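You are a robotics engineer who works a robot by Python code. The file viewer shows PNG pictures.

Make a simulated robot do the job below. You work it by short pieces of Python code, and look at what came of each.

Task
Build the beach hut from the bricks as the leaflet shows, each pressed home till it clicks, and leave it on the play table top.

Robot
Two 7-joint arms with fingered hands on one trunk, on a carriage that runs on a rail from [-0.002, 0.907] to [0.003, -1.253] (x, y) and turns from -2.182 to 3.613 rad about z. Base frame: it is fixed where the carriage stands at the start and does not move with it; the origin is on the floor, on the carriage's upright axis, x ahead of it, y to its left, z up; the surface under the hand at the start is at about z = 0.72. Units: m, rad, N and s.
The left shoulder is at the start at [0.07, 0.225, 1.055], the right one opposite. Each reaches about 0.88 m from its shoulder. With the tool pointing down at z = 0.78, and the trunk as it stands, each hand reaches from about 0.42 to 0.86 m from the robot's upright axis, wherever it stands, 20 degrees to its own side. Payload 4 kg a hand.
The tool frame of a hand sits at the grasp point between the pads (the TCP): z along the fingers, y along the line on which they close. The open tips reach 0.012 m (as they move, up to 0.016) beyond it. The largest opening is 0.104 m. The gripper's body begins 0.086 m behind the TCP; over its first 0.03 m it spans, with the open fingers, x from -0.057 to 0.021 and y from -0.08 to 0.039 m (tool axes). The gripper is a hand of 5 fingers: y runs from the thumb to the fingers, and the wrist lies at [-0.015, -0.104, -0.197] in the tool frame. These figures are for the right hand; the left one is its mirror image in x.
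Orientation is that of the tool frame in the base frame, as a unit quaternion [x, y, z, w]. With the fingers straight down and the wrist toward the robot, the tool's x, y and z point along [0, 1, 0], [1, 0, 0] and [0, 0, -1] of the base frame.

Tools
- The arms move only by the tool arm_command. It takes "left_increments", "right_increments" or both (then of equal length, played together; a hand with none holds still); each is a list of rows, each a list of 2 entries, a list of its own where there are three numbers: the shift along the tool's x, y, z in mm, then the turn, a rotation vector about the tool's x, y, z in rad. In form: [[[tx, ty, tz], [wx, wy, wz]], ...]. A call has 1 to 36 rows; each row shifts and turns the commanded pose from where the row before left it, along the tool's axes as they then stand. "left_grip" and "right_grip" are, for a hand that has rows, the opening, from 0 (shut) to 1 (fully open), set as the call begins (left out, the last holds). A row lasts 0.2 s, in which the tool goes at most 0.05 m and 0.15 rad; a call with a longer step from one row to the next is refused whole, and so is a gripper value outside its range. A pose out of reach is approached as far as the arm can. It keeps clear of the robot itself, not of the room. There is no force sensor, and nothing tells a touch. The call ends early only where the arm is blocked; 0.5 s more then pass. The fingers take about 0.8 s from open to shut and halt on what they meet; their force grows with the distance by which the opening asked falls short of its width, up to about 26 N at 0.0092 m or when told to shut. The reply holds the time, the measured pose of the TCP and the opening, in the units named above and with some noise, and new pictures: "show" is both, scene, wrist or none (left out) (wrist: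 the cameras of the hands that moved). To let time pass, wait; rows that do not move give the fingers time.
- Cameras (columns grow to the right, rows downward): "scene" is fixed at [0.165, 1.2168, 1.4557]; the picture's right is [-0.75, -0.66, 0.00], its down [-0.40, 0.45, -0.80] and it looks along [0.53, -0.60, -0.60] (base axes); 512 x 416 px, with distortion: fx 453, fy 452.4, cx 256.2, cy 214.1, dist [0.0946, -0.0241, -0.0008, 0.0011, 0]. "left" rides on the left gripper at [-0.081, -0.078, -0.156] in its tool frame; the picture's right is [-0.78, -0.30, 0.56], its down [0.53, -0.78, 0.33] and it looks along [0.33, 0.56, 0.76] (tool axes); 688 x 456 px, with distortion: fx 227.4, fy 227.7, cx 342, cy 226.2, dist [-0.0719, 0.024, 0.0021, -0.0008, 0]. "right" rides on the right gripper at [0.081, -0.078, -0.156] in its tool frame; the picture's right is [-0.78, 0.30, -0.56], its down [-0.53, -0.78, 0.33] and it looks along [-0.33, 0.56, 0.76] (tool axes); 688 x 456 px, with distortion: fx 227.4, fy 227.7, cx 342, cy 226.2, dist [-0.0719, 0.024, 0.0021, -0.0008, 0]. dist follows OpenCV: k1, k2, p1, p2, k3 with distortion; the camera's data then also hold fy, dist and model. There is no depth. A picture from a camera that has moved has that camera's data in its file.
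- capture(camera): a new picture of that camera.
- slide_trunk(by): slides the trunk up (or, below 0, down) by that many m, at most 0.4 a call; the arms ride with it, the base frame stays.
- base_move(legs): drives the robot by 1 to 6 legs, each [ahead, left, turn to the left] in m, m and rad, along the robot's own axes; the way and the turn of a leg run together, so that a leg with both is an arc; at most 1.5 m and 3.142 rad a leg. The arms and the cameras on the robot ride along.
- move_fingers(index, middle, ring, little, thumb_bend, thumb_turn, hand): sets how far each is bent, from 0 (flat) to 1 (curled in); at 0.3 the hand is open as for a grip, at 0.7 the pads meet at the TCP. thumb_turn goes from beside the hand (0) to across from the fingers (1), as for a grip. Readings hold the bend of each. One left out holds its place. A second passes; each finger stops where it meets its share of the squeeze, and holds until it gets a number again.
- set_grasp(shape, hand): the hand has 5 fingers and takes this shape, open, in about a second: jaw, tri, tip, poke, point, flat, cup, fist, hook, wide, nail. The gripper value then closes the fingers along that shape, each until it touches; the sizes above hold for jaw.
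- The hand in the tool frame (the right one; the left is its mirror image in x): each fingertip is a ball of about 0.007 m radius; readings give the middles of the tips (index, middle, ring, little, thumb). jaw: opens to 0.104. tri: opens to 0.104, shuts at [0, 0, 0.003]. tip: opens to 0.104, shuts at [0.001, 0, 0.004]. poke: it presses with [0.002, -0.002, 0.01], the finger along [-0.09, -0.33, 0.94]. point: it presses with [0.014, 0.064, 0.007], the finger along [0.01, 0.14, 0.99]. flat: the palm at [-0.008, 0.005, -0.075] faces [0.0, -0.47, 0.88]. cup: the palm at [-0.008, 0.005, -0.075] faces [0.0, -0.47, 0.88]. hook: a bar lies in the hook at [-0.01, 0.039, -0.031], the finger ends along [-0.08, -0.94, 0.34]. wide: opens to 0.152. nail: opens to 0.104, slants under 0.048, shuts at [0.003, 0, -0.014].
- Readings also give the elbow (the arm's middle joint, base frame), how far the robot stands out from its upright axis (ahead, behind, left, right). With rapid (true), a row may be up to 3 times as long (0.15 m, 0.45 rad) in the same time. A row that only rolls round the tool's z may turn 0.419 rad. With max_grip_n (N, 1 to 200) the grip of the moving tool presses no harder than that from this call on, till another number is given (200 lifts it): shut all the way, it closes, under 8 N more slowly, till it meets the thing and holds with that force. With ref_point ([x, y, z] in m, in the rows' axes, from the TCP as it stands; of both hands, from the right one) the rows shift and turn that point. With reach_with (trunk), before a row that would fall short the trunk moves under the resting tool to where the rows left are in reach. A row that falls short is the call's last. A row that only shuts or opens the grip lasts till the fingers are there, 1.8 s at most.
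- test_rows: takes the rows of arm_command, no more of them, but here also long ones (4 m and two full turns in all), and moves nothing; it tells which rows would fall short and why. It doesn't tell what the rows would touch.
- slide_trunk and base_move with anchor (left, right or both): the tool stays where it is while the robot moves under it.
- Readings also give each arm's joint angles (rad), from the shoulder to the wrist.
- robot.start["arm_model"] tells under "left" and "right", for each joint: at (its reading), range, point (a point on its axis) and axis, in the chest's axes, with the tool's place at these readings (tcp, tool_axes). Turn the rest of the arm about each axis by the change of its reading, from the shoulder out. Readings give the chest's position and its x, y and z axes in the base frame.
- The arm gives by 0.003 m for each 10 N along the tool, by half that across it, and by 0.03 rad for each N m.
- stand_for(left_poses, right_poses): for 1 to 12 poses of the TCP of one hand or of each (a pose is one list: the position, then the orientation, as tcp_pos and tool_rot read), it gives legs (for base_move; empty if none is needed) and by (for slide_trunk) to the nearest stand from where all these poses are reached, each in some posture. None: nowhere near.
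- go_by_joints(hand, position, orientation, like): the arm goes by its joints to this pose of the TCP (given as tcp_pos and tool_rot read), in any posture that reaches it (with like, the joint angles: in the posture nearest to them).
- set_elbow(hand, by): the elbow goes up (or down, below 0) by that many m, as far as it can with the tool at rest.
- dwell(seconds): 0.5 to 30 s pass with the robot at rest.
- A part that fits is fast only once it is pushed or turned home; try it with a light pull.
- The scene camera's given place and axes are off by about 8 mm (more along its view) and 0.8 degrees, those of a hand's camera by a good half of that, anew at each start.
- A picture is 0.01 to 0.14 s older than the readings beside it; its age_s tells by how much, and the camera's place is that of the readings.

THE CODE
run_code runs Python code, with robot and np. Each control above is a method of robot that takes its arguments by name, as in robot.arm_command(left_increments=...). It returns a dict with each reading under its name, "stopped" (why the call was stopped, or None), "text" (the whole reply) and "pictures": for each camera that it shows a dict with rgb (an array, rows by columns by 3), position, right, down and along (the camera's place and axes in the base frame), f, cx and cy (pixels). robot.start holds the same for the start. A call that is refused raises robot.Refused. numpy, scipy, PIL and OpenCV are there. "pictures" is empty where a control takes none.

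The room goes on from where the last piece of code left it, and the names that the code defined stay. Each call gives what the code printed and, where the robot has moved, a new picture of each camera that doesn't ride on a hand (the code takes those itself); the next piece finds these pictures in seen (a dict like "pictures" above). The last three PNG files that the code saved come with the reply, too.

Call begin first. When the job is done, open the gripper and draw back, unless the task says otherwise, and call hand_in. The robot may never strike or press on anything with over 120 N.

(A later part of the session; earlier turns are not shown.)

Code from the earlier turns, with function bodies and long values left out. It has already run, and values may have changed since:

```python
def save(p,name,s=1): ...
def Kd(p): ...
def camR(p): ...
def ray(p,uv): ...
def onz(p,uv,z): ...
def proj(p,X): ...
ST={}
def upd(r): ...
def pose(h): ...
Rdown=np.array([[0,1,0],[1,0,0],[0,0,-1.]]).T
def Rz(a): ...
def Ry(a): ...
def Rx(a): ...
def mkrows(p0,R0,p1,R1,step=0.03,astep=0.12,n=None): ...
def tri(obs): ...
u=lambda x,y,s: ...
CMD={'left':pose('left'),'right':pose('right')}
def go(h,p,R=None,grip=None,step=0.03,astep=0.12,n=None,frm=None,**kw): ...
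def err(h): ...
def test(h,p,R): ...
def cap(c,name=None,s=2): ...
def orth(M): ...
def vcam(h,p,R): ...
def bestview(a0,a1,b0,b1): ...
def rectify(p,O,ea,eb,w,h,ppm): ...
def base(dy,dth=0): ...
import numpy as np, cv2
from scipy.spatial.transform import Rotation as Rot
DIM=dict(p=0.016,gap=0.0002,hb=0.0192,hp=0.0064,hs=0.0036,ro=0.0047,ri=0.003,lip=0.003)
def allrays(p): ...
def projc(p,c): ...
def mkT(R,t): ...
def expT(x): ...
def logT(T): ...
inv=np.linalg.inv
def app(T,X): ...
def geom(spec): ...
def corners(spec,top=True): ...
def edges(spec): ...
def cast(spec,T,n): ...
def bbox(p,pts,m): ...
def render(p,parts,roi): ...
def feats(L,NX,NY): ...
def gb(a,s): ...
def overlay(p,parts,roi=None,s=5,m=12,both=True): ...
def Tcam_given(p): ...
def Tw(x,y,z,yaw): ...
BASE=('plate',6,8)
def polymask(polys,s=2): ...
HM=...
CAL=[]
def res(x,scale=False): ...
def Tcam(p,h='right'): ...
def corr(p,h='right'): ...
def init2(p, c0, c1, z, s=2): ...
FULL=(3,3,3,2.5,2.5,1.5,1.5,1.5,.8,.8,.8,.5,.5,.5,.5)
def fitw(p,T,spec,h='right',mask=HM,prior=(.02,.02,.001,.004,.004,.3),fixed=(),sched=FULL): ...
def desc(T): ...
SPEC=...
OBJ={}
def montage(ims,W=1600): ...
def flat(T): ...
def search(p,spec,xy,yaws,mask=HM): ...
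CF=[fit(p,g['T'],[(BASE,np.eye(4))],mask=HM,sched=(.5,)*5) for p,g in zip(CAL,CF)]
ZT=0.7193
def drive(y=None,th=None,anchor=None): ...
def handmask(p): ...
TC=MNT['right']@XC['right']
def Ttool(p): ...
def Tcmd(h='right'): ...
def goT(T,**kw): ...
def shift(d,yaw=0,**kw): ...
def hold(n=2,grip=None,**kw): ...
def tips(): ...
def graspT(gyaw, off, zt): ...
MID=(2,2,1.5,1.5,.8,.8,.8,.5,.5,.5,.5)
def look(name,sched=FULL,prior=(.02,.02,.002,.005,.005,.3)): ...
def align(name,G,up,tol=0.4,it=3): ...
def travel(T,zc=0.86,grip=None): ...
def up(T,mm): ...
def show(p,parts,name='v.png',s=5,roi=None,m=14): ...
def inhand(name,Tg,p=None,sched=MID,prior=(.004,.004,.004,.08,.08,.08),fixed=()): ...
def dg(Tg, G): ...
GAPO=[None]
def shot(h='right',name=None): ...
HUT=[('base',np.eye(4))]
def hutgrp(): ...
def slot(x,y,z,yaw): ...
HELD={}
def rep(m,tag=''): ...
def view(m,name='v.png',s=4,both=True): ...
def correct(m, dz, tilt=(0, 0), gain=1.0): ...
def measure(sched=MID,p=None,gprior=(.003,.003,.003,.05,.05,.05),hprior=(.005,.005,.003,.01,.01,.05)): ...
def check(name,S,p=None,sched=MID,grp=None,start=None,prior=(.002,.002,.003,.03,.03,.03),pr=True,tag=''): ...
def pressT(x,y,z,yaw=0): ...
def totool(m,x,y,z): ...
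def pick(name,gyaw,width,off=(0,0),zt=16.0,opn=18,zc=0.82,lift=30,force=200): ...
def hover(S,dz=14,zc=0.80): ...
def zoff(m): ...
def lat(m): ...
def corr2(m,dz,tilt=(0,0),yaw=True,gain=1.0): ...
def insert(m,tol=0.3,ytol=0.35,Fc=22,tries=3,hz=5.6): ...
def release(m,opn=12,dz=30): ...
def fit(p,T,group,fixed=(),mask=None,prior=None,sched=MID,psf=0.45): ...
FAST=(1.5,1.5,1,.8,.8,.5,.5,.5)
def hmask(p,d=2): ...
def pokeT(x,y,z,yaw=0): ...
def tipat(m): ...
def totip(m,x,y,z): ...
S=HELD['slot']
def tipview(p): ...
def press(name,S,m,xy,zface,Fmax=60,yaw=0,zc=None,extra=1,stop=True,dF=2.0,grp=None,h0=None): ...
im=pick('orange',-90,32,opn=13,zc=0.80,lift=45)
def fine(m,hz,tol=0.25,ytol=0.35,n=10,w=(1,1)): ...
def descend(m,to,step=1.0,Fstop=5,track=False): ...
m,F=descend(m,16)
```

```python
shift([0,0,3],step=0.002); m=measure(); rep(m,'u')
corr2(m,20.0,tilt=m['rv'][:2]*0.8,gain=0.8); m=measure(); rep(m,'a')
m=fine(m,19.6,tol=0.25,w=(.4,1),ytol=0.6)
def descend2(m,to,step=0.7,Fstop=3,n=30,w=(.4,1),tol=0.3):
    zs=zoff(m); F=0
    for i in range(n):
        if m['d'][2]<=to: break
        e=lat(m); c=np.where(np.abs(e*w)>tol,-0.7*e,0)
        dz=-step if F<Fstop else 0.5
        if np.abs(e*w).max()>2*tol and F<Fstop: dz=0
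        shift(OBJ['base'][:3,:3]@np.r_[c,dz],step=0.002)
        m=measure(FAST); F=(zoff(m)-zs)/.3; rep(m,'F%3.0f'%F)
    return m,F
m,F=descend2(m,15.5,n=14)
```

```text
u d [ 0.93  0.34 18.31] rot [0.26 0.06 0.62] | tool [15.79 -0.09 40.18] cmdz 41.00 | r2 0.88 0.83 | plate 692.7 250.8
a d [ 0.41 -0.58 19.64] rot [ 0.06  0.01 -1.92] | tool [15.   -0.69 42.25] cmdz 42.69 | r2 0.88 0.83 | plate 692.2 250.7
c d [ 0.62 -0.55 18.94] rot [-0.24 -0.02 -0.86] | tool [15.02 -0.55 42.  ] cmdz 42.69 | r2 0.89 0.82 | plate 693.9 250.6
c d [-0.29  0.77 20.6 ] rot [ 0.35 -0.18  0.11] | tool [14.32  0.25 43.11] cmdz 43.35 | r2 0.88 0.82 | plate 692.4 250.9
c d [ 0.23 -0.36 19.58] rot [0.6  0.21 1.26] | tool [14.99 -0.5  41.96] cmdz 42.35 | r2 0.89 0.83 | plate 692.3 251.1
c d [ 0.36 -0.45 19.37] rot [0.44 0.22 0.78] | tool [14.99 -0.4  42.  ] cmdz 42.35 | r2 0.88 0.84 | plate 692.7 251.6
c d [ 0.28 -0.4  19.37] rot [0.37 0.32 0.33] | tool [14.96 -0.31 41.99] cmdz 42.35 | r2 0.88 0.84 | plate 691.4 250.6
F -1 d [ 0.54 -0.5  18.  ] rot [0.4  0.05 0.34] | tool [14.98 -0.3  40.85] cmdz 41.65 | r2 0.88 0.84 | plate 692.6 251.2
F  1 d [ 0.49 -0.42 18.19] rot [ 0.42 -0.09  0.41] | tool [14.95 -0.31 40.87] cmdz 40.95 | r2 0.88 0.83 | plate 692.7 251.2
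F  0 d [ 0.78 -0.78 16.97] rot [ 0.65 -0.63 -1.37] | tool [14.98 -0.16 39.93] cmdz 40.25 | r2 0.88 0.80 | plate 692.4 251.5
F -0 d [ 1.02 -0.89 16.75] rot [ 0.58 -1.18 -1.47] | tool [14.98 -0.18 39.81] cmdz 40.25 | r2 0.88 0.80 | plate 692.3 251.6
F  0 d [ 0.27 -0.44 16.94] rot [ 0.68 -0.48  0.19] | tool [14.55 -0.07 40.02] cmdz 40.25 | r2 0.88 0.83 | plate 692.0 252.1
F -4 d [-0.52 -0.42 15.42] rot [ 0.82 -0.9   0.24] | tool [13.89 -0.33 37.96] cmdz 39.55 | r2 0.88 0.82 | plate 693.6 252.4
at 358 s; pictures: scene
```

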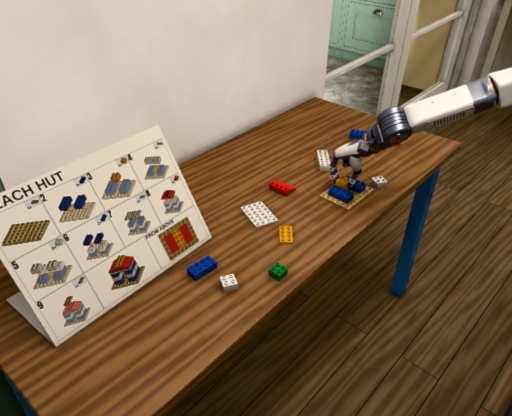

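```python
m,F=descend(m,6.2,step=2.0,Fstop=7)
view(m)
for i in range(4):
    e=m['tool'][0,3]*1000-14.75
    if abs(e)<0.3: break
    shift([-0.7*e,0,0]); m=measure(FAST); rep(m,'c')
m,F=descend(m,0.5,step=1.0,Fstop=8)
```

```text
F  3 d [-0.36 -0.43 14.05] rot [ 1.09 -0.84  0.24] | tool [13.95 -0.31 36.81] cmdz 37.55 | r2 0.88 0.84 | plate 692.6 253.0
F  2 d [-0.39 -0.61 11.84] rot [ 0.68 -0.81  0.2 ] | tool [13.97 -0.36 34.59] cmdz 35.55 | r2 0.89 0.85 | plate 693.3 253.0
F  2 d [-0.71 -0.68  9.96] rot [ 0.64 -0.38 -0.48] | tool [13.92 -0.34 32.61] cmdz 33.55 | r2 0.89 0.85 | plate 691.4 252.4
F  2 d [-0.84 -0.64  8.08] rot [ 0.6  -0.32 -0.66] | tool [13.94 -0.3  30.49] cmdz 31.55 | r2 0.89 0.86 | plate 691.8 252.8
F  0 d [-0.85 -0.54  5.67] rot [ 0.8  -0.52 -0.55] | tool [13.88 -0.3  28.01] cmdz 29.55 | r2 0.88 0.86 | plate 692.5 253.4
c d [-0.47 -0.68  5.62] rot [ 0.83 -0.31 -0.72] | tool [14.38 -0.44 27.97] cmdz 29.55 | r2 0.89 0.86 | plate 692.5 253.5
c d [ 0.16 -0.6   5.54] rot [ 0.3   0.17 -0.7 ] | tool [15.18 -0.06 27.98] cmdz 29.55 | r2 0.89 0.86 | plate 692.6 253.4
c d [ 0.25 -0.59  5.41] rot [ 0.45  0.07 -0.67] | tool [15.16 -0.06 27.97] cmdz 29.55 | r2 0.89 0.86 | plate 692.6 253.4
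c d [-0.61 -0.86  5.55] rot [ 0.78  0.02 -0.67] | tool [14.35 -0.54 27.96] cmdz 29.55 | r2 0.89 0.87 | plate 692.0 252.3
F -0 d [-0.97 -0.48  5.02] rot [ 1.2   0.18 -0.13] | tool [14.3  -0.09 26.85] cmdz 28.55 | r2 0.89 0.86 | plate 692.8 252.1
F -0 d [-1.09 -0.68  3.75] rot [0.73 0.42 0.09] | tool [14.21  0.42 25.86] cmdz 27.55 | r2 0.89 0.88 | plate 692.4 251.1
F  1 d [-0.85 -0.84  3.06] rot [ 0.37 -0.    0.24] | tool [14.24  0.53 25.33] cmdz 26.55 | r2 0.89 0.89 | plate 692.1 251.2
F  3 d [-0.4  -0.73  2.63] rot [-0.34 -0.88 -0.31] | tool [14.39  0.51 24.97] cmdz 25.55 | r2 0.89 0.88 | plate 692.0 251.3
F  6 d [-0.46 -0.62  2.67] rot [-0.22 -0.91 -0.41] | tool [14.44  0.51 24.76] cmdz 24.55 | r2 0.88 0.88 | plate 693.2 251.8
F  9 d [-0.48 -0.61  2.65] rot [-0.17 -0.88 -0.42] | tool [14.42  0.52 24.77] cmdz 23.55 | r2 0.89 0.88 | plate 693.3 251.8
at 374 s; pictures: scene, v.png
```

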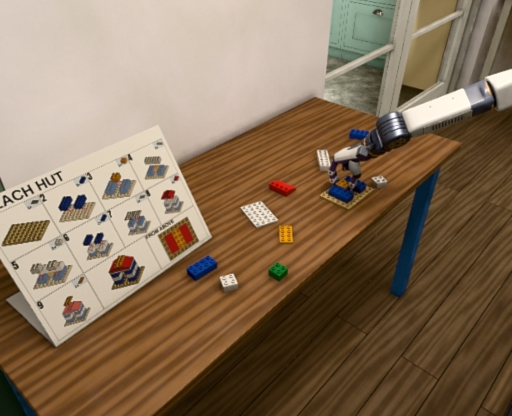

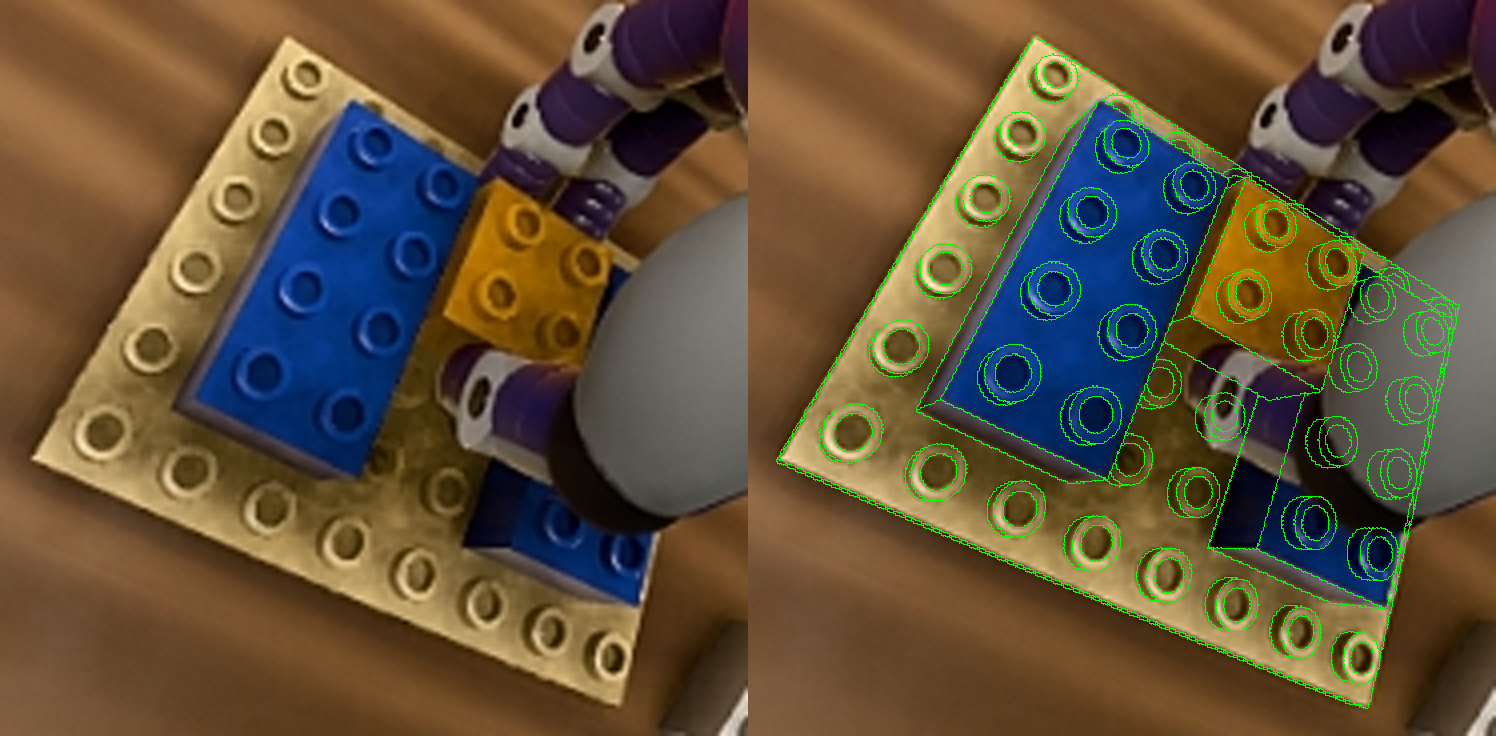

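```python
def gpress(m,F,Fmax,extra=1,step=1.5):
    z0=zoff(m)-F*.3; n=0
    for i in range(25):
        shift([0,0,-step],step=0.002); m=measure(FAST); F=(zoff(m)-z0)/.3; rep(m,'F%3.0f'%F)
        if m['d'][2]<0.5: n+=1
        if n>extra or F>Fmax: break
        if HELD['G'][2,3]<inv(HELD['G0'])[2,3]-0.004: print('slipping'); break
    shift([0,0,F*.3-0.3],step=0.002); m=measure(FAST); rep(m,'unl'); print(dg(HELD['G'],HELD['G0']))
    return m
m=gpress(m,F,42,extra=3)
m=release(m,opn=8)
show(m['p'],m['parts'],s=3,m=5)
```

```text
F 14 d [-0.53 -0.62  2.66] rot [-0.24 -0.86 -0.09] | tool [14.6   0.75 24.54] cmdz 22.05 | r2 0.89 0.90 | plate 693.2 251.8
F 18 d [-0.75 -0.71  2.71] rot [-0.54 -0.4  -0.05] | tool [14.68  0.88 24.4 ] cmdz 20.55 | r2 0.89 0.90 | plate 693.2 251.7
F 23 d [-0.73 -0.78  2.72] rot [-0.77 -0.32  0.25] | tool [14.7   1.05 24.36] cmdz 19.05 | r2 0.89 0.89 | plate 692.2 251.7
F 27 d [-0.67 -0.71  2.77] rot [-0.65 -0.51  0.64] | tool [14.79  0.64 23.96] cmdz 17.55 | r2 0.89 0.90 | plate 692.4 251.9
F 31 d [-0.8  -0.64  2.78] rot [-0.41 -0.33  0.6 ] | tool [14.71  0.61 23.86] cmdz 16.05 | r2 0.89 0.89 | plate 692.5 251.9
F 36 d [-0.92 -0.61  2.85] rot [-0.4  -0.11  0.7 ] | tool [14.81  0.26 23.73] cmdz 14.55 | r2 0.89 0.89 | plate 692.7 250.7
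F 40 d [-1.09 -0.3   3.22] rot [-0.14 -0.07  0.57] | tool [14.73  0.36 23.52] cmdz 13.05 | r2 0.89 0.89 | plate 691.8 251.8
F 44 d [-0.68 -0.58  2.85] rot [-0.46 -0.6   0.73] | tool [14.77  0.33 23.23] cmdz 11.55 | r2 0.89 0.88 | plate 691.7 252.0
unl d [-1.04 -0.05  3.12] rot [-0.   -0.11 -0.26] | tool [14.46  0.35 24.53] cmdz 24.52 | r2 0.89 0.88 | plate 692.9 250.5
dev mm [-0.58 -0.48  0.99] deg [0.01 0.71 0.05]
rel d [-1.87  0.36  3.92] rot [-0.11 -0.06 -0.12] | tool [14.42  0.12 53.59] cmdz 54.52 | r2 0.89 0.90 | plate 692.9 251.5
at 387 s; pictures: scene, v.png
```

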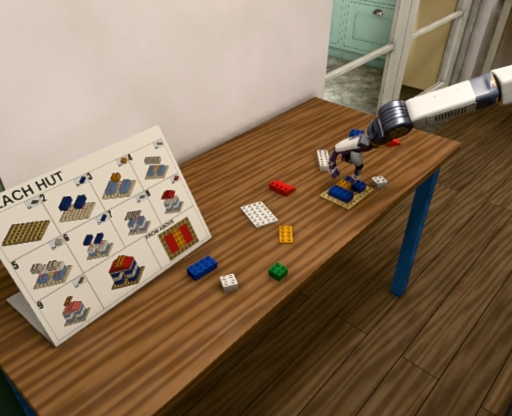

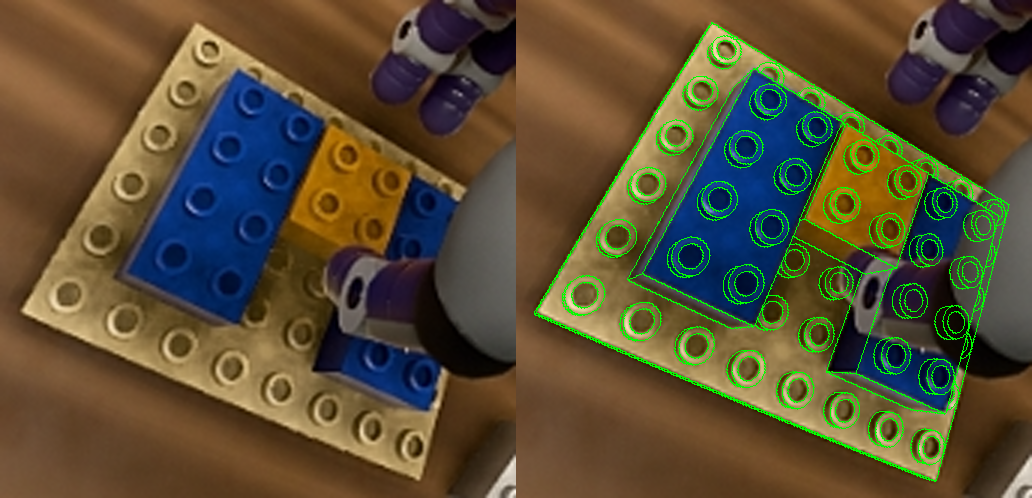

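```python
def multi(name,S,start,views=((0,(0,-.06,.07)),(0,(-.07,-.01,.06)),(70,(.05,-.04,.07)),(-45,(-.05,-.04,.07))),dz=0,s=3,grp=None):
    Hs=np.zeros((6,6));b=np.zeros(6);ims=[];ms=[]
    for yaw,d in views:
        T=Tw(*(OBJ['base'][:3,3]+d+np.array([0,0,dz])),yaw)@mkT(Rdown,[0,0,0])
        travel(T,zc=ZT+0.07+dz)
        m=check(name,S,start=start,grp=grp); ms.append(m)
        H=m['gb']['H']; H=inv(inv(H+np.eye(6))+np.diag([1e-4]*3+[3e-3]*3)**2)
        # the depth along the view is the least sure
        v=inv(m['gb']['T'])[:3,3]; v=np.r_[v/np.linalg.norm(v),0,0,0]; H=inv(inv(H)+np.outer(v,v)*6e-4**2)
        Hs+=H;b+=H@logT(inv(S)@m['rel']); ims.append(overlay(m['p'],m['parts'],s=s,m=4,both=False))
    rel=S@expT(np.linalg.solve(Hs,b)); m=dict(m); m['rel']=rel; m['d']=(rel[:3,3]-S[:3,3])*1000; m['rv']=np.degrees(Rot.from_matrix(rel[:3,:3]@S[:3,:3].T).as_rotvec())
    print('ALL',m['d'].round(2),m['rv'].round(2)); m['ims']=ims; m['ms']=ms
    return m
S=HELD['slot']
hold(3,grip=.082/.104)
m=multi('orange',S,up(S,2.8))
def raw(m,s=3):
    x0,y0,x1,y1=bbox(m['p'],np.concatenate([app(T,corners(sp)) for sp,T in m['parts']]),4)
    return cv2.resize(m['p']['rgb'][y0:y1,x0:x1],None,fx=s,fy=s,interpolation=cv2.INTER_CUBIC)
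montage([raw(k) for k in m['ms']],1200).save('v.png')
```

```text
d [-1.16  0.27  3.47] rot [-0.35 -1.    0.01] | tool [  0.8  -60.46  70.11] cmdz 69.97 | r2 0.87 0.92 | plate 691.5 251.2
 d [-1.39  0.11  3.5 ] rot [-0.49 -0.07 -0.13] | tool [-71.81 -12.17  59.83] cmdz 60.04 | r2 0.88 0.93 | plate 692.2 252.4
 d [-1.23  1.39  2.82] rot [ 0.74 -0.97  0.03] | tool [ 50.49 -40.09  70.41] cmdz 71.10 | r2 0.89 0.93 | plate 692.5 252.9
 d [-1.31 -0.09  3.  ] rot [-0.31 -0.51  0.1 ] | tool [-49.38 -39.45  69.71] cmdz 70.04 | r2 0.86 0.92 | plate 692.0 252.2
ALL [-1.61  0.46  4.09] [-0.   -0.64  0.07]
at 401 s; pictures: scene, v.png
```

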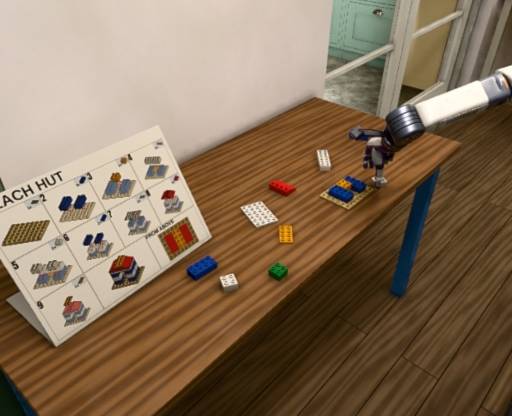

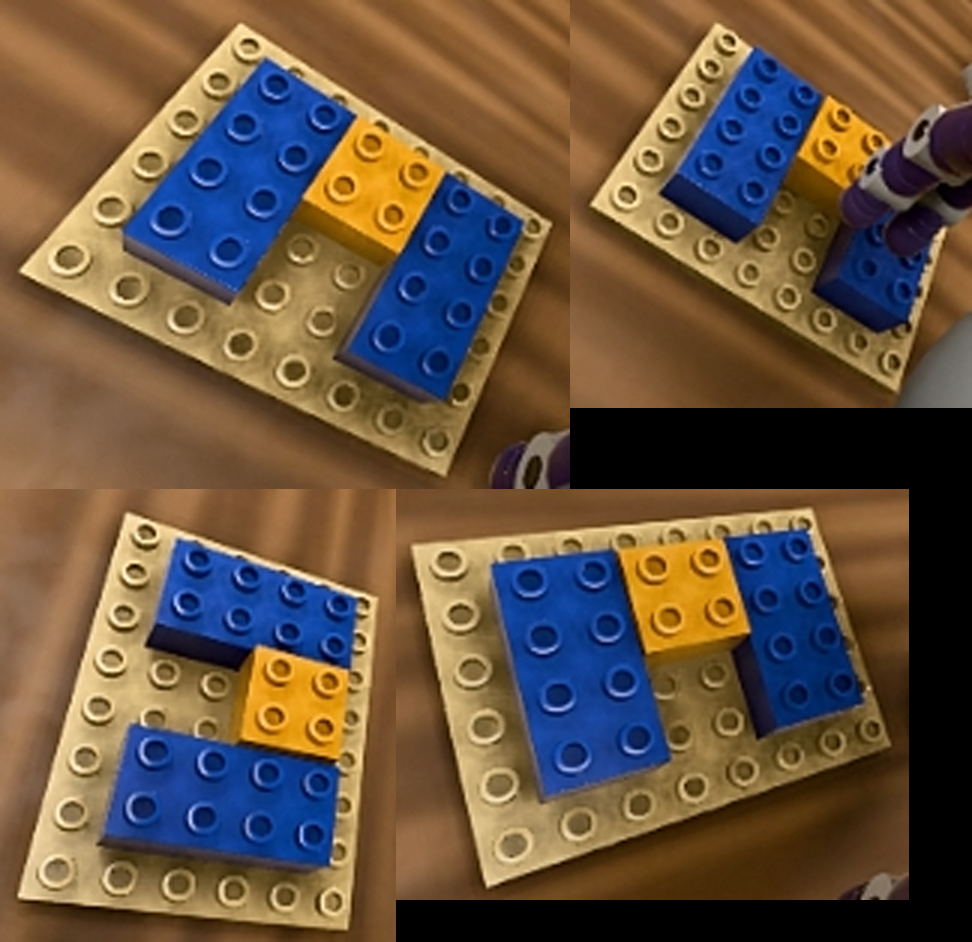

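```python
Borig=Tw(.6941,.2577,ZT,-.25)
O0={'orange':Tw(.7170,.1556,ZT,57.65),'wB':Tw(.6515,.1515,ZT,61.4),'blueC':Tw(.7055,.4195,ZT,-174),'redA':Tw(.8435,.357,ZT,-87.3),'w26':Tw(.8435,.1567,ZT,-47.8)}
cases=[(3,'orange'),(11,'orange'),(3,'wB'),(5,'wB'),(8,'wB'),(1,'blueC'),(4,'blueC'),(8,'blueC'),(1,'redA'),(9,'redA'),(11,'w26')]
def scan():
    B={}; out=[]
    for i,k in cases:
        p=CAL[i]
        if i not in B: B[i]=fit(p,CF[i]['T'],[(BASE,np.eye(4))],mask=HM,sched=(.8,.5,.5,.5))
        g=fit(p,B[i]['T']@inv(Borig)@O0[k],[(SPEC[k],np.eye(4))],mask=HM,prior=(.01,.01,.01,.05,.05,.1),sched=MID)
        rel=inv(B[i]['T'])@g['T']; out.append((rel[2,3]*1000,g['sse']))
    return np.array(out),np.mean([b['sse'] for b in B.values()])
print([k for i,k in cases]); ref,rb=scan(); print('ref',ref[:,0].round(2))
for key,vals in [('gap',(.0004,.0006,.0008)),('hb',(.0188,.0196)),('hs',(.004,.0048))]:
    old=DIM[key]
    for v in vals:
        DIM[key]=v; o_,b_=scan(); print(key,v,'z',o_[:,0].round(2),'\n      sse',(o_[:,1]/ref[:,1]).round(2),round(b_/rb,3))
    DIM[key]=old
```

```text
['orange', 'orange', 'wB', 'wB', 'wB', 'blueC', 'blueC', 'blueC', 'redA', 'redA', 'w26']
ref [-0.94 -1.31  0.15 -0.28 -0.93 -1.54 -1.76 -1.01 -1.55 -2.87 -0.88]
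gap 0.0004 z [ 0.06 -0.65  1.11  0.87 -0.   -1.17 -1.34 -0.64 -1.18 -2.54 -0.05] 
      sse [1.   1.   0.99 1.01 0.99 0.97 0.99 1.   1.   1.02 1.04] 1.008
gap 0.0006 z [ 1.03  0.06  2.34  1.84  1.05 -0.88 -0.96 -0.39 -0.76 -2.18  0.92] 
      sse [1.02 1.06 1.04 1.1  1.01 0.96 0.97 1.   1.01 1.06 1.1 ] 1.035
gap 0.0008 z [ 2.05  0.93  3.39  2.96  2.22 -0.5  -0.53 -0.16 -0.28 -1.73  1.86] 
      sse [1.04 1.1  1.08 1.23 1.08 0.97 0.97 1.03 1.   1.1  1.18] 1.091
hb 0.0188 z [-0.44 -0.82  0.59  0.16 -0.34 -0.67 -0.9  -0.3  -0.41 -1.87 -0.49] 
      sse [0.99 1.01 1.   1.   1.01 1.   1.02 1.   1.   0.98 0.98] 1.0
hb 0.0196 z [-1.42 -1.85 -0.27 -0.69 -1.51 -2.38 -2.58 -1.67 -2.54 -3.98 -1.23] 
      sse [1.01 1.   1.   1.   1.   1.02 1.02 1.01 1.02 1.05 1.02] 1.0
hs 0.004 z [-1.11 -0.13 -0.15 -0.6  -0.71 -0.99 -1.27 -0.43 -1.33 -2.12 -0.45] 
      sse [1.02 0.99 1.01 1.   1.   1.06 1.02 1.03 1.01 1.03 0.92] 0.978
hs 0.0048 z [-0.69 -2.61  0.46 -0.05 -1.09 -2.03 -2.4  -1.45 -1.9  -3.98 -1.15] 
      sse [1.03 1.18 1.01 1.03 1.02 1.08 1.05 1.07 1.   1.14 1.23] 1.068
at 401 s; pictures: none, as the robot has not moved
```

```python
DIM['gap']=.0003; DIM['hs']=.0043
def hutlook(grp=None,sched=MID):
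    p=shot(); C=Tcam(p); grp=hutgrp() if grp is None else grp
    g=fit(p,inv(C)@OBJ['base'],grp,mask=hmask(p,3),prior=(.005,.005,.003,.01,.01,.05),sched=sched); OBJ['base']=flat(C@g['T'])
    return dict(p=p,gh=g,tool=inv(g['T'])@inv(TC))
true_rel=slot(16-1.7,0.45,6.4+4.4,90)
G=graspT(-90,(0,0),16.0)
travel(up(OBJ['base']@true_rel@G,25),zc=0.78,grip=46/104)
grp=hutgrp()+[(SPEC['orange'],true_rel)]
h=hutlook(grp); totool(h,14.3,0.3,36); h=hutlook(grp); print(h['tool'][:3,3]*1000); totool(h,14.3,0.3,26.8); h=hutlook(grp); print(h['tool'][:3,3]*1000)
HELD.update(name='orange',G=inv(h['tool'])@true_rel,G0=G,width=32,slot=S)
m=measure(); rep(m,'open')
hold(2,grip=37/104); hold(4,grip=0.0); GAPO[0]=0.028
for i in range(2): m=measure(); rep(m,'shut'); print(dg(HELD['G'],G))
shift([0,0,1.5]); m=measure(); rep(m,'up'); print(dg(HELD['G'],G))
```

```text
[14.6139  0.4664 35.3954]
[14.2292  0.336  27.6122]
open d [-1.66  0.34  3.85] rot [-0.01 -0.47 -0.  ] | tool [14.2   0.21 27.54] cmdz 28.87 | r2 0.90 0.89 | plate 692.6 252.8
shut d [ 0.53 -0.64  3.01] rot [-1.58  0.79  0.73] | tool [16.14  0.45 27.55] cmdz 28.87 | r2 0.89 0.86 | plate 690.8 252.2
dev mm [-1.06 -0.41 -2.13] deg [0.77 1.54 1.37]
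shut d [ 0.84 -0.74  2.88] rot [-1.7   0.22  0.92] | tool [16.17  0.41 27.48] cmdz 28.87 | r2 0.89 0.86 | plate 690.7 252.3
dev mm [-1.08 -0.63 -2.2 ] deg [0.36 1.51 1.57]
up d [ 0.72 -0.87  3.75] rot [-1.71  0.61  0.76] | tool [16.15  0.39 28.54] cmdz 30.37 | r2 0.89 0.86 | plate 690.2 251.2
dev mm [-1.2  -0.53 -2.4 ] deg [0.76 1.54 1.44]
at 413 s; pictures: scene
```

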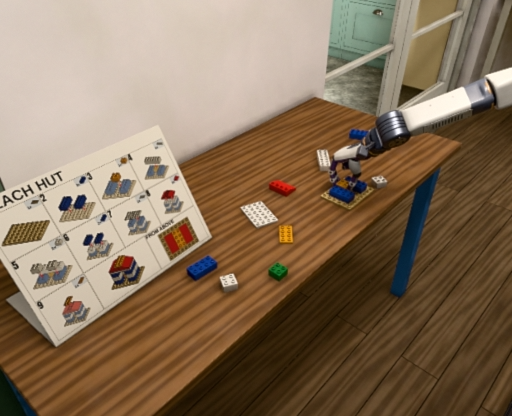

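```python
m,F=descend(m,-1,step=1.0,Fstop=12)
print(dg(HELD['G'],G))
```

```text
F  3 d [ 0.83 -0.99  3.63] rot [-1.76  0.54  0.75] | tool [16.19  0.35 28.52] cmdz 29.37 | r2 0.89 0.86 | plate 690.1 251.2
F  3 d [ 0.46 -0.34  3.44] rot [-1.72  0.01 -0.07] | tool [16.12  0.13 27.48] cmdz 28.37 | r2 0.89 0.87 | plate 690.3 251.1
F  5 d [ 0.13 -0.03  3.43] rot [-1.26  0.47  0.03] | tool [16.12  0.12 27.1 ] cmdz 27.37 | r2 0.89 0.87 | plate 690.3 251.1
F  7 d [-0.09  0.1   3.39] rot [-1.2   0.8   0.02] | tool [16.13  0.2  26.77] cmdz 26.37 | r2 0.89 0.87 | plate 690.7 251.9
F 10 d [ 0.24 -0.16  3.04] rot [-1.31  0.27  0.07] | tool [16.12  0.24 26.66] cmdz 25.37 | r2 0.89 0.86 | plate 690.7 252.1
F 13 d [0.13 0.01 3.1 ] rot [-1.13  0.36  0.25] | tool [16.12  0.31 26.49] cmdz 24.37 | r2 0.89 0.86 | plate 690.7 252.1
dev mm [-0.24  0.11 -0.99] deg [0.75 0.95 0.95]
at 418 s; pictures: scene
```

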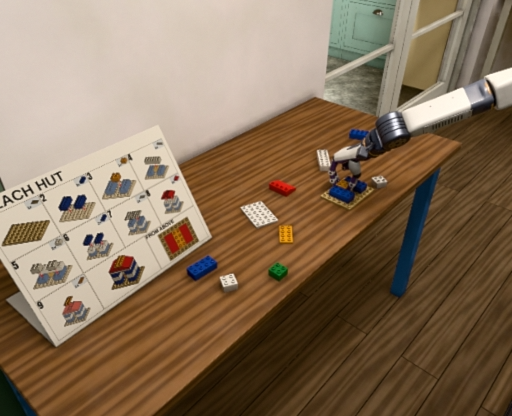

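```python
m=gpress(m,F+2,50,extra=2)
```

```text
F 19 d [-0.21  0.35  3.35] rot [-1.17  0.55  0.14] | tool [16.17  0.4  26.03] cmdz 22.87 | r2 0.88 0.87 | plate 690.5 252.0
F 23 d [-0.08  0.22  2.96] rot [-1.41  0.48 -0.03] | tool [16.18  0.48 25.74] cmdz 21.37 | r2 0.89 0.87 | plate 690.4 251.9
F 23 d [ 0.53 -0.1   1.11] rot [-1.57 -0.32  0.2 ] | tool [16.19  0.47 24.36] cmdz 19.87 | r2 0.88 0.85 | plate 691.5 251.2
F 25 d [ 0.47 -0.03  0.05] rot [-1.23 -0.3   0.12] | tool [16.15  0.48 23.39] cmdz 18.37 | r2 0.89 0.86 | plate 689.0 251.0
F 29 d [ 1.21 -0.49 -0.88] rot [-0.88 -1.08  0.46] | tool [16.33  0.48 23.19] cmdz 16.87 | r2 0.89 0.86 | plate 689.0 251.1
F 34 d [ 0.85 -0.28 -0.44] rot [-0.9  -0.78  0.38] | tool [16.36  0.61 23.06] cmdz 15.37 | r2 0.89 0.85 | plate 690.5 251.7
unl d [ 1.01 -0.76 -0.79] rot [-1.51 -0.8   0.21] | tool [16.14  0.5  23.85] cmdz 25.19 | r2 0.89 0.87 | plate 690.2 250.8
dev mm [-1.14 -0.7  -2.25] deg [-0.25  1.19  1.01]
at 425 s; pictures: scene
```

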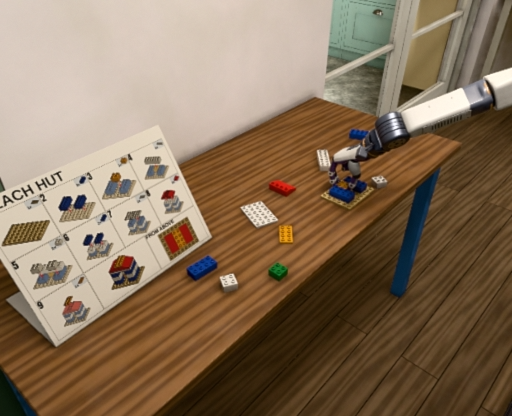

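```python
m=release(m,opn=8); hold(3,grip=.082/.104)
m=multi('orange',S,S)
HUT.append(('orange',S))
def recheck(ms,names):
    for name in names:
        S=dict(HUT)[name]; Hs=np.zeros((6,6));b=np.zeros(6); ds=[]
        for k in ms:
            OBJ['base']=flat(k['W']); m=check(name,S,p=k['p'],pr=False)
            if m['gb']['r2']<0.6: continue
            H=m['gb']['H']; H=inv(inv(H+np.eye(6))+np.diag([1e-4]*3+[3e-3]*3)**2)
            v=inv(m['gb']['T'])[:3,3]; v=np.r_[v/np.linalg.norm(v),0,0,0]; H=inv(inv(H)+np.outer(v,v)*1e-3**2)
            Hs+=H;b+=H@logT(inv(S)@m['rel']); ds.append(m['d'][2])
        rel=S@expT(np.linalg.solve(Hs,b)); print(name,((rel[:3,3]-S[:3,3])*1000).round(2),np.degrees(Rot.from_matrix(rel[:3,:3]@S[:3,:3].T).as_rotvec()).round(2),np.round(ds,2))
recheck(m['ms'],['blueC','blueB'])
montage([raw(k) for k in m['ms']],1200).save('v.png')
```

```text
rel d [ 0.53 -0.49 -0.84] rot [-0.96  0.01  0.19] | tool [16.25  0.04 54.01] cmdz 55.19 | r2 0.88 0.89 | plate 690.2 251.9
 d [ 0.49 -0.02 -0.31] rot [-0.71 -0.08  0.22] | tool [ -1.72 -60.12  70.  ] cmdz 70.70 | r2 0.87 0.92 | plate 690.4 253.2
 d [ 1.38 -0.6  -1.17] rot [-1.15 -0.23 -0.21] | tool [-70.52  -8.36  61.54] cmdz 61.27 | r2 0.88 0.96 | plate 690.9 252.9
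 d [ 0.29  1.1  -0.62] rot [0.8  0.25 0.32] | tool [ 51.03 -40.17  70.02] cmdz 70.87 | r2 0.89 0.92 | plate 689.9 251.1
 d [ 0.49 -0.43 -0.71] rot [-0.92  0.07  0.18] | tool [-50.92 -39.64  69.07] cmdz 69.68 | r2 0.87 0.92 | plate 690.4 251.8
ALL [0.07 0.17 0.39] [-0.39  0.07  0.19]
blueC [0.12 0.08 0.  ] [ 0.19 -0.16 -0.05] [ 0.01  1.26 -0.63 -0.88]
blueB [-0.02 -0.21  0.12] [-0.31 -0.11  0.02] [-0.39 -0.79 -0.7  -1.08]
at 442 s; pictures: scene, v.png
```

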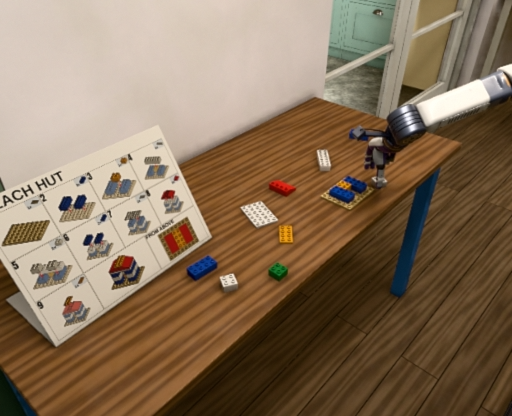

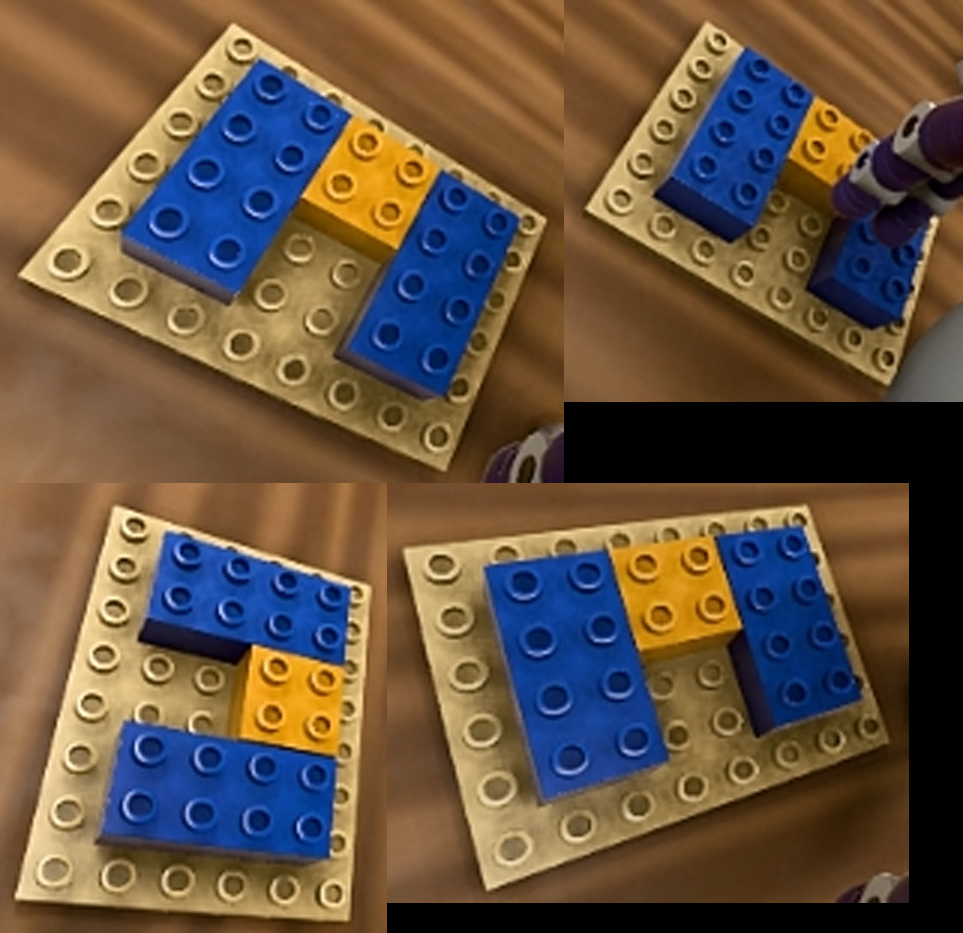

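```python
_measure=measure
def measure(sched=MID,p=None,**kw):
    b=OBJ['base'].copy(); g=HELD['G'].copy()
    m=_measure(sched,p,**kw)
    if m['gh']['r2']<0.8 or m['gb']['r2']<0.65:
        OBJ['base']=b; HELD['G']=g; m=_measure((4,4,3,3)+FULL,m['p'],**kw)
    cam=inv(m['gh']['T'])[:3,3]; c=app(m['rel'],[0,0,geom(SPEC[HELD['name']])[2]]); v=(c-cam)/np.linalg.norm(c-cam)
    m['ray']=v; m['draw']=m['d'].copy(); m['d']=m['d']-HELD.get('e',0)*v
    return m
BIAS=np.zeros(2)
def touchcal(m,off=(3,0)):
    global BIAS
    BIAS=np.array(off,float); HELD['e']=0
    corr2(m,8,tilt=m['rv'][:2]*0.8); m=measure(); rep(m,'a')
    corr2(m,6,tilt=m['rv'][:2]*0.5); m=measure(); rep(m,'a')
    z0=zoff(m); L=[]
    for i in range(10):
        shift([0,0,-1]); m=measure(FAST); F=(zoff(m)-z0)/.3; rep(m,'F%3.0f'%F); L.append((F,m['d'][2]))
        if F>7: break
    zc=np.mean([z for f_,z in L[-2:]])+0.05
    HELD['e']=(4.3-zc)/-m['ray'][2]; print('e',HELD['e'],m['ray'])
    BIAS=np.zeros(2)
    shift([0,0,F*.3+1.8],step=0.002); m=measure(); rep(m,'u')
    return m
def seat(m,Fc=15,tol=0.35):
    m=fine(m,5.5,tol=tol,ytol=0.4,n=6)
    z0=zoff(m); F=0; ok=False
    for i in range(22):
        e=lat(m); big=np.abs(e).max()>0.5
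        if m['d'][2]<3.75 and not big and F>4: ok=True; break
        c=-0.7*e if big else np.zeros(2)
        dz=-0.8 if (F<2.5 or not big) else (0.8 if F>5 else 0)
        if F>10: dz=2.5
        shift(OBJ['base'][:3,:3]@np.r_[c,dz],yaw=-0.7*m['rv'][2] if abs(m['rv'][2])>0.6 else 0,step=0.002)
        m=measure(FAST); F=(zoff(m)-z0)/.3; rep(m,'F%3.0f'%F)
    if ok:
        shift([0,0,-(Fc-F)*.3],step=0.001); m=measure(FAST); F=(zoff(m)-z0)/.3; rep(m,'F%3.0f'%F)
    return m,F,ok
go('right',[0.66,0.2,0.83],Rdown)
drive(y=0.26); print(ST['robot x, y, heading'])
im=pick('w26',90,32,zc=0.82,lift=40); HELD['e']=0
m=hover(slot(16,0,25.6,-90),dz=14,zc=0.80)
m=touchcal(m,(3,0))
montage([im,view(m,None,s=3)],1300).save('v.png')
```

```text
[-0.0016, 0.2609, 0.611]
w26 r2 0.94 xyz 843.8 156.2 720.0 yaw -47.79 tilt 0.41 -0.24 | corr [-1.7   0.91 -0.48] [-0.02 -0.07 -0.22]
w26 r2 0.94 xyz 842.3 156.2 719.3 yaw -47.97 tilt 0.48 -0.27 | corr [ 0.09 -1.03 -0.18] [-0.12 -0.15  0.24]
w26 r2 0.91 xyz 842.9 156.0 718.3 yaw -47.88 tilt 0.46 -0.16 | corr [-0.18 -0.1  -3.02] [ 0.27  0.22 -0.23]
open dev mm [ 0.18 -0.15 -0.18] deg [ 0.53 -0.29  0.27] 0.92
lift dev mm [-0.06 -0.16  0.61] deg [ 0.76 -0.51  2.46] 0.93 0.0223 [[9.6, 18.7, 4.4], [-8.0, 19.5, 3.7], [-0.1, -21.9, 4.2]]
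hover d [ 1.4  -0.2  16.14] rot [-0.36 -0.75  0.93] | tool [17.57 -0.87 57.31] cmdz 55.58 | r2 0.89 0.93 | plate 689.1 250.9
a d [2.47 0.21 7.48] rot [-0.63 -0.61 -0.03] | tool [18.37  0.12 48.65] cmdz 47.43 | r2 0.89 0.92 | plate 690.1 251.3
a d [ 2.72 -0.59  6.48] rot [-0.56  0.18 -0.05] | tool [18.83 -0.68 47.66] cmdz 45.95 | r2 0.88 0.92 | plate 690.2 251.0
F -0 d [ 2.8  -0.5   5.35] rot [-0.41  0.42 -0.03] | tool [18.96 -0.64 46.52] cmdz 44.95 | r2 0.89 0.92 | plate 691.1 252.0
F -0 d [ 2.76 -0.67  4.28] rot [-0.34  0.5   0.07] | tool [18.9  -0.69 45.52] cmdz 43.95 | r2 0.89 0.92 | plate 690.3 250.9
F -0 d [ 2.95 -1.6   3.69] rot [-0.32  0.22  1.7 ] | tool [18.92 -0.71 44.65] cmdz 42.95 | r2 0.89 0.93 | plate 691.0 250.7
F  4 d [ 2.87 -1.23  3.71] rot [-0.44  0.32  2.85] | tool [19.03 -0.84 44.73] cmdz 41.95 | r2 0.89 0.92 | plate 691.0 250.8
F  7 d [ 2.81 -1.04  3.88] rot [0.06 0.54 2.41] | tool [18.99 -1.07 44.78] cmdz 40.95 | r2 0.88 0.92 | plate 689.7 252.0
e 0.5531535176668811 [ 0.3906 -0.404  -0.8272]
u d [ 2.37 -0.39  5.03] rot [-1.16  0.25 -3.42] | tool [19.06 -1.12 45.71] cmdz 44.88 | r2 0.88 0.92 | plate 689.6 252.3
at 473 s; pictures: scene, v.png
```

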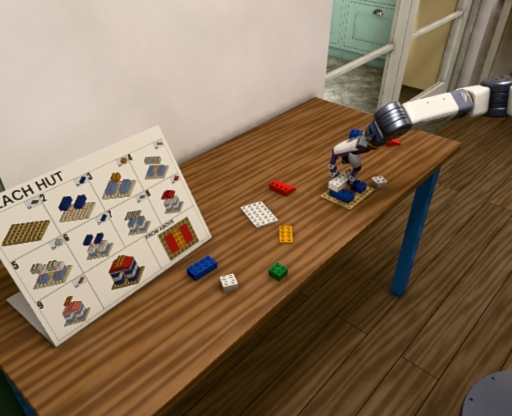

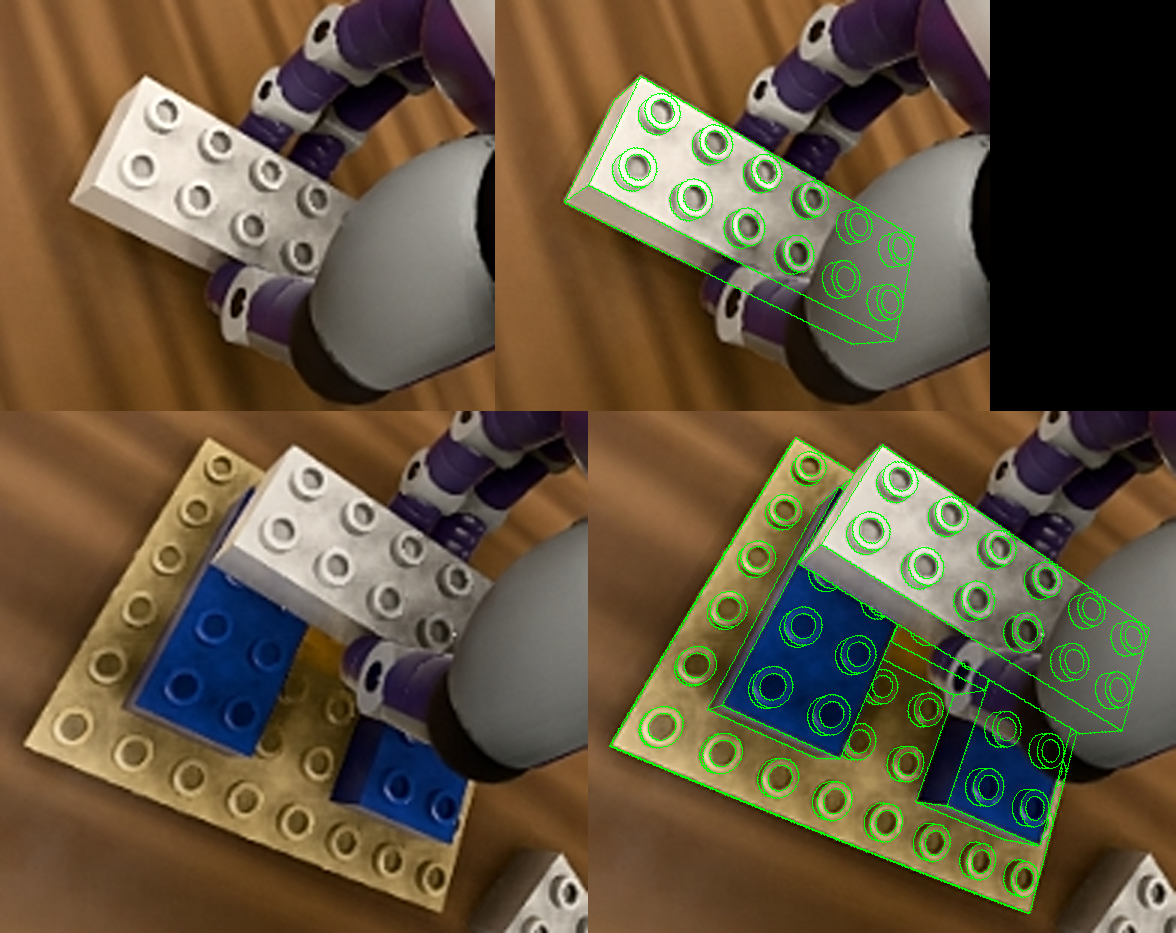

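```python
shift([0,0,3]); 
for i in range(5):
    m=measure(); rep(m,'h'); print('    ',dg(HELD['G'],HELD['G0']),tips(),ST['right_bend'])
for i in range(3):
    upd(robot.dwell(seconds=0.7)); p=cap('right'); p['st']=dict(ST); p['gapo']=GAPO[0]; m=measure(p=p); rep(m,'d'); print('    ',dg(HELD['G'],HELD['G0']),tips())
```

```text
h d [ 2.62 -1.09  8.33] rot [-0.28  0.65  0.08] | tool [19.01 -0.89 49.11] cmdz 47.88 | r2 0.88 0.93 | plate 689.9 252.6
     dev mm [0.52 0.01 0.37] deg [-0.02 -0.62  0.87] [[8.1, 18.8, 3.7], [-8.0, 19.4, 4.5], [0.2, -21.3, 2.3]] [0.61, 0.61, 1.0, 1.0, 0.58, 1.0]
h d [ 2.61 -1.09  8.26] rot [-0.28  0.66  0.09] | tool [18.99 -0.89 49.04] cmdz 47.88 | r2 0.89 0.93 | plate 689.9 252.6
     dev mm [0.52 0.02 0.37] deg [-0.01 -0.62  0.88] [[8.1, 18.8, 3.7], [-8.0, 19.4, 4.5], [0.2, -21.3, 2.3]] [0.61, 0.61, 1.0, 1.0, 0.58, 1.0]
h d [ 2.58 -1.08  8.2 ] rot [-0.29  0.64  0.09] | tool [18.95 -0.87 48.99] cmdz 47.88 | r2 0.89 0.93 | plate 689.9 252.6
     dev mm [0.52 0.03 0.36] deg [ 0.01 -0.62  0.88] [[8.1, 18.8, 3.7], [-8.0, 19.4, 4.5], [0.2, -21.3, 2.3]] [0.61, 0.61, 1.0, 1.0, 0.58, 1.0]
h d [ 2.57 -1.11  8.2 ] rot [-0.33  0.62  0.19] | tool [18.95 -0.9  49.01] cmdz 47.88 | r2 0.89 0.93 | plate 689.9 252.6
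     dev mm [0.53 0.01 0.34] deg [ 0.01 -0.66  0.98] [[8.1, 18.8, 3.7], [-8.0, 19.4, 4.5], [0.2, -21.3, 2.3]] [0.61, 0.61, 1.0, 1.0, 0.58, 1.0]
h d [ 2.68 -1.48  7.99] rot [-0.64  0.79  1.76] | tool [18.98 -0.91 49.01] cmdz 47.88 | r2 0.89 0.92 | plate 689.9 252.6
     dev mm [0.89 0.11 0.13] deg [-0.12 -1.    2.55] [[9.7, 18.4, 3.7], [-9.1, 18.7, 3.9], [-2.1, -21.8, 1.8]] [0.61, 0.61, 1.0, 1.0, 0.58, 1.0]
d d [ 2.66 -1.47  8.04] rot [-0.63  0.8   1.76] | tool [18.98 -0.91 49.03] cmdz 47.88 | r2 0.89 0.92 | plate 689.9 252.6
     dev mm [0.89 0.09 0.16] deg [-0.14 -1.    2.55] [[9.7, 18.4, 3.7], [-9.1, 18.7, 3.9], [-2.1, -21.8, 1.8]]
d d [ 2.57 -0.96  8.06] rot [-0.17  0.95  2.3 ] | tool [18.98 -0.91 49.  ] cmdz 47.88 | r2 0.89 0.93 | plate 689.9 252.6
     dev mm [0.37 0.   0.2 ] deg [-0.3  -0.54  3.09] [[9.9, 18.6, 4.2], [-7.5, 18.2, 4.6], [-2.1, -21.8, 1.8]]
d d [ 2.55 -0.77  8.13] rot [-0.09  0.97  2.61] | tool [19.   -0.91 49.  ] cmdz 47.88 | r2 0.89 0.93 | plate 689.9 252.6
     dev mm [ 0.18 -0.04  0.27] deg [-0.3  -0.46  3.4 ] [[9.9, 18.6, 4.2], [-7.5, 18.2, 4.6], [-2.1, -21.8, 1.8]]
at 478 s; pictures: scene
```

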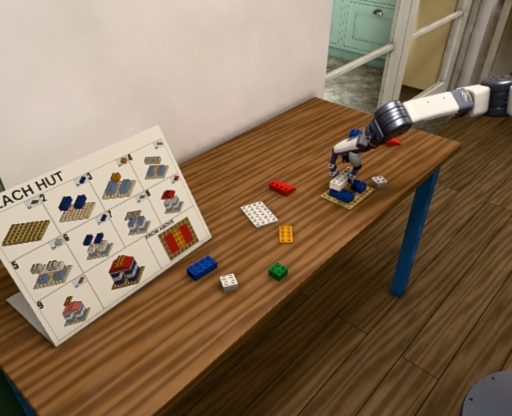

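```python
def watch(n=10,dt=0.6):
    out=[]
    for i in range(n):
        upd(robot.dwell(seconds=dt)); p=cap('right'); p['st']=dict(ST); p['gapo']=GAPO[0]
        p,g=inhand(HELD['name'],HELD['G'],p=p,sched=(1.5,1,.8,.5,.5)); HELD['G']=g['G']; x=logT(HELD['G0']@g['G']); out.append(np.r_[x[:3]*1000,np.degrees(x[3:])])
    print(np.array(out).round(2)); print(tips(),ST['right_finger_gap'])
hold(3,grip=0.0,max_grip_n=10)
watch()
```

```text
[[-0.04 -0.45  0.08  0.12 -0.69  0.6 ]
 [ 0.05 -0.42 -0.22  0.72 -0.62  0.93]
 [ 0.05 -0.44 -0.21  0.7  -0.63  0.91]
 [ 0.06 -0.41 -0.24  0.73 -0.62  0.93]
 [ 0.06 -0.4  -0.25  0.73 -0.61  0.94]
 [ 0.4  -0.37 -0.17  0.49 -0.59  1.95]
 [ 0.47 -0.35 -0.14  0.37 -0.4   2.57]
 [ 0.35 -0.34 -0.14  0.2  -0.47  1.99]
 [ 0.35 -0.34 -0.12  0.18 -0.49  1.99]
 [ 0.34 -0.34 -0.13  0.18 -0.47  2.  ]]
[[9.5, 18.9, 3.7], [-8.2, 18.7, 3.8], [0.0, -22.9, 2.7]] 0.0252
at 485 s; pictures: scene
```

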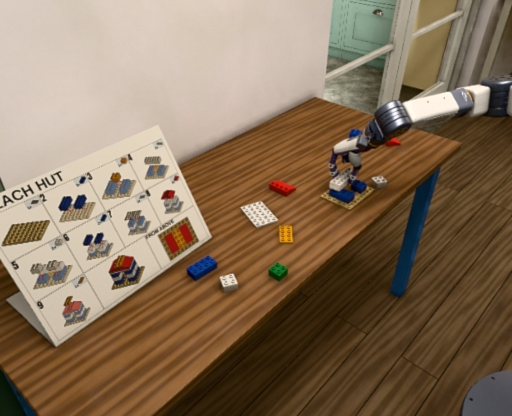

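```python
m=measure(); rep(m,'a')
corr2(m,6.5,tilt=m['rv'][:2]*0.8); m=measure(); rep(m,'a')
m,F,ok=seat(m,Fc=12); print(ok)
```

```text
a d [ 2.22 -0.85  7.81] rot [-0.17  0.44  0.93] | tool [18.97 -0.91 49.01] cmdz 47.88 | r2 0.89 0.93 | plate 689.9 252.6
a d [0.44 0.04 6.87] rot [-0.26  0.59 -1.33] | tool [17.08  0.   47.86] cmdz 46.57 | r2 0.88 0.92 | plate 690.1 251.8
c d [-0.26 -0.2   4.52] rot [-0.23  0.59 -0.47] | tool [16.35 -0.19 45.58] cmdz 45.20 | r2 0.89 0.92 | plate 690.2 252.0
c d [-0.25 -0.19  5.48] rot [-0.17  0.71 -0.  ] | tool [16.39 -0.19 46.56] cmdz 46.18 | r2 0.89 0.92 | plate 690.5 252.3
F  3 d [-0.22 -0.3   5.43] rot [-0.15  0.67  0.18] | tool [16.39 -0.28 46.51] cmdz 45.38 | r2 0.89 0.92 | plate 690.5 252.4
F  1 d [-0.08 -0.43  4.21] rot [0.14 0.87 2.23] | tool [16.41 -0.27 45.38] cmdz 44.58 | r2 0.88 0.93 | plate 690.3 251.5
F  2 d [0.63 0.07 3.54] rot [ 0.06 -0.04  0.14] | tool [16.88  0.11 44.86] cmdz 43.78 | r2 0.89 0.92 | plate 690.8 251.3
F  4 d [0.56 0.03 3.47] rot [-0.05  0.13 -0.01] | tool [16.89  0.17 44.68] cmdz 42.98 | r2 0.89 0.92 | plate 690.9 251.3
F  4 d [0.53 0.04 3.52] rot [0.05 0.22 0.03] | tool [16.88  0.12 44.69] cmdz 42.98 | r2 0.89 0.92 | plate 690.9 251.3
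F  4 d [0.52 0.04 3.52] rot [0.07 0.28 0.05] | tool [16.88  0.11 44.68] cmdz 42.98 | r2 0.89 0.92 | plate 690.9 251.3
F  5 d [0.46 0.04 3.6 ] rot [ 0.23  0.53 -0.01] | tool [16.81 -0.04 44.72] cmdz 42.98 | r2 0.89 0.92 | plate 689.1 251.0
F 10 d [0.48 0.03 3.44] rot [-0.02  0.34  0.02] | tool [16.85  0.04 44.12] cmdz 40.74 | r2 0.89 0.91 | plate 689.0 251.2
True
at 497 s; pictures: scene
```

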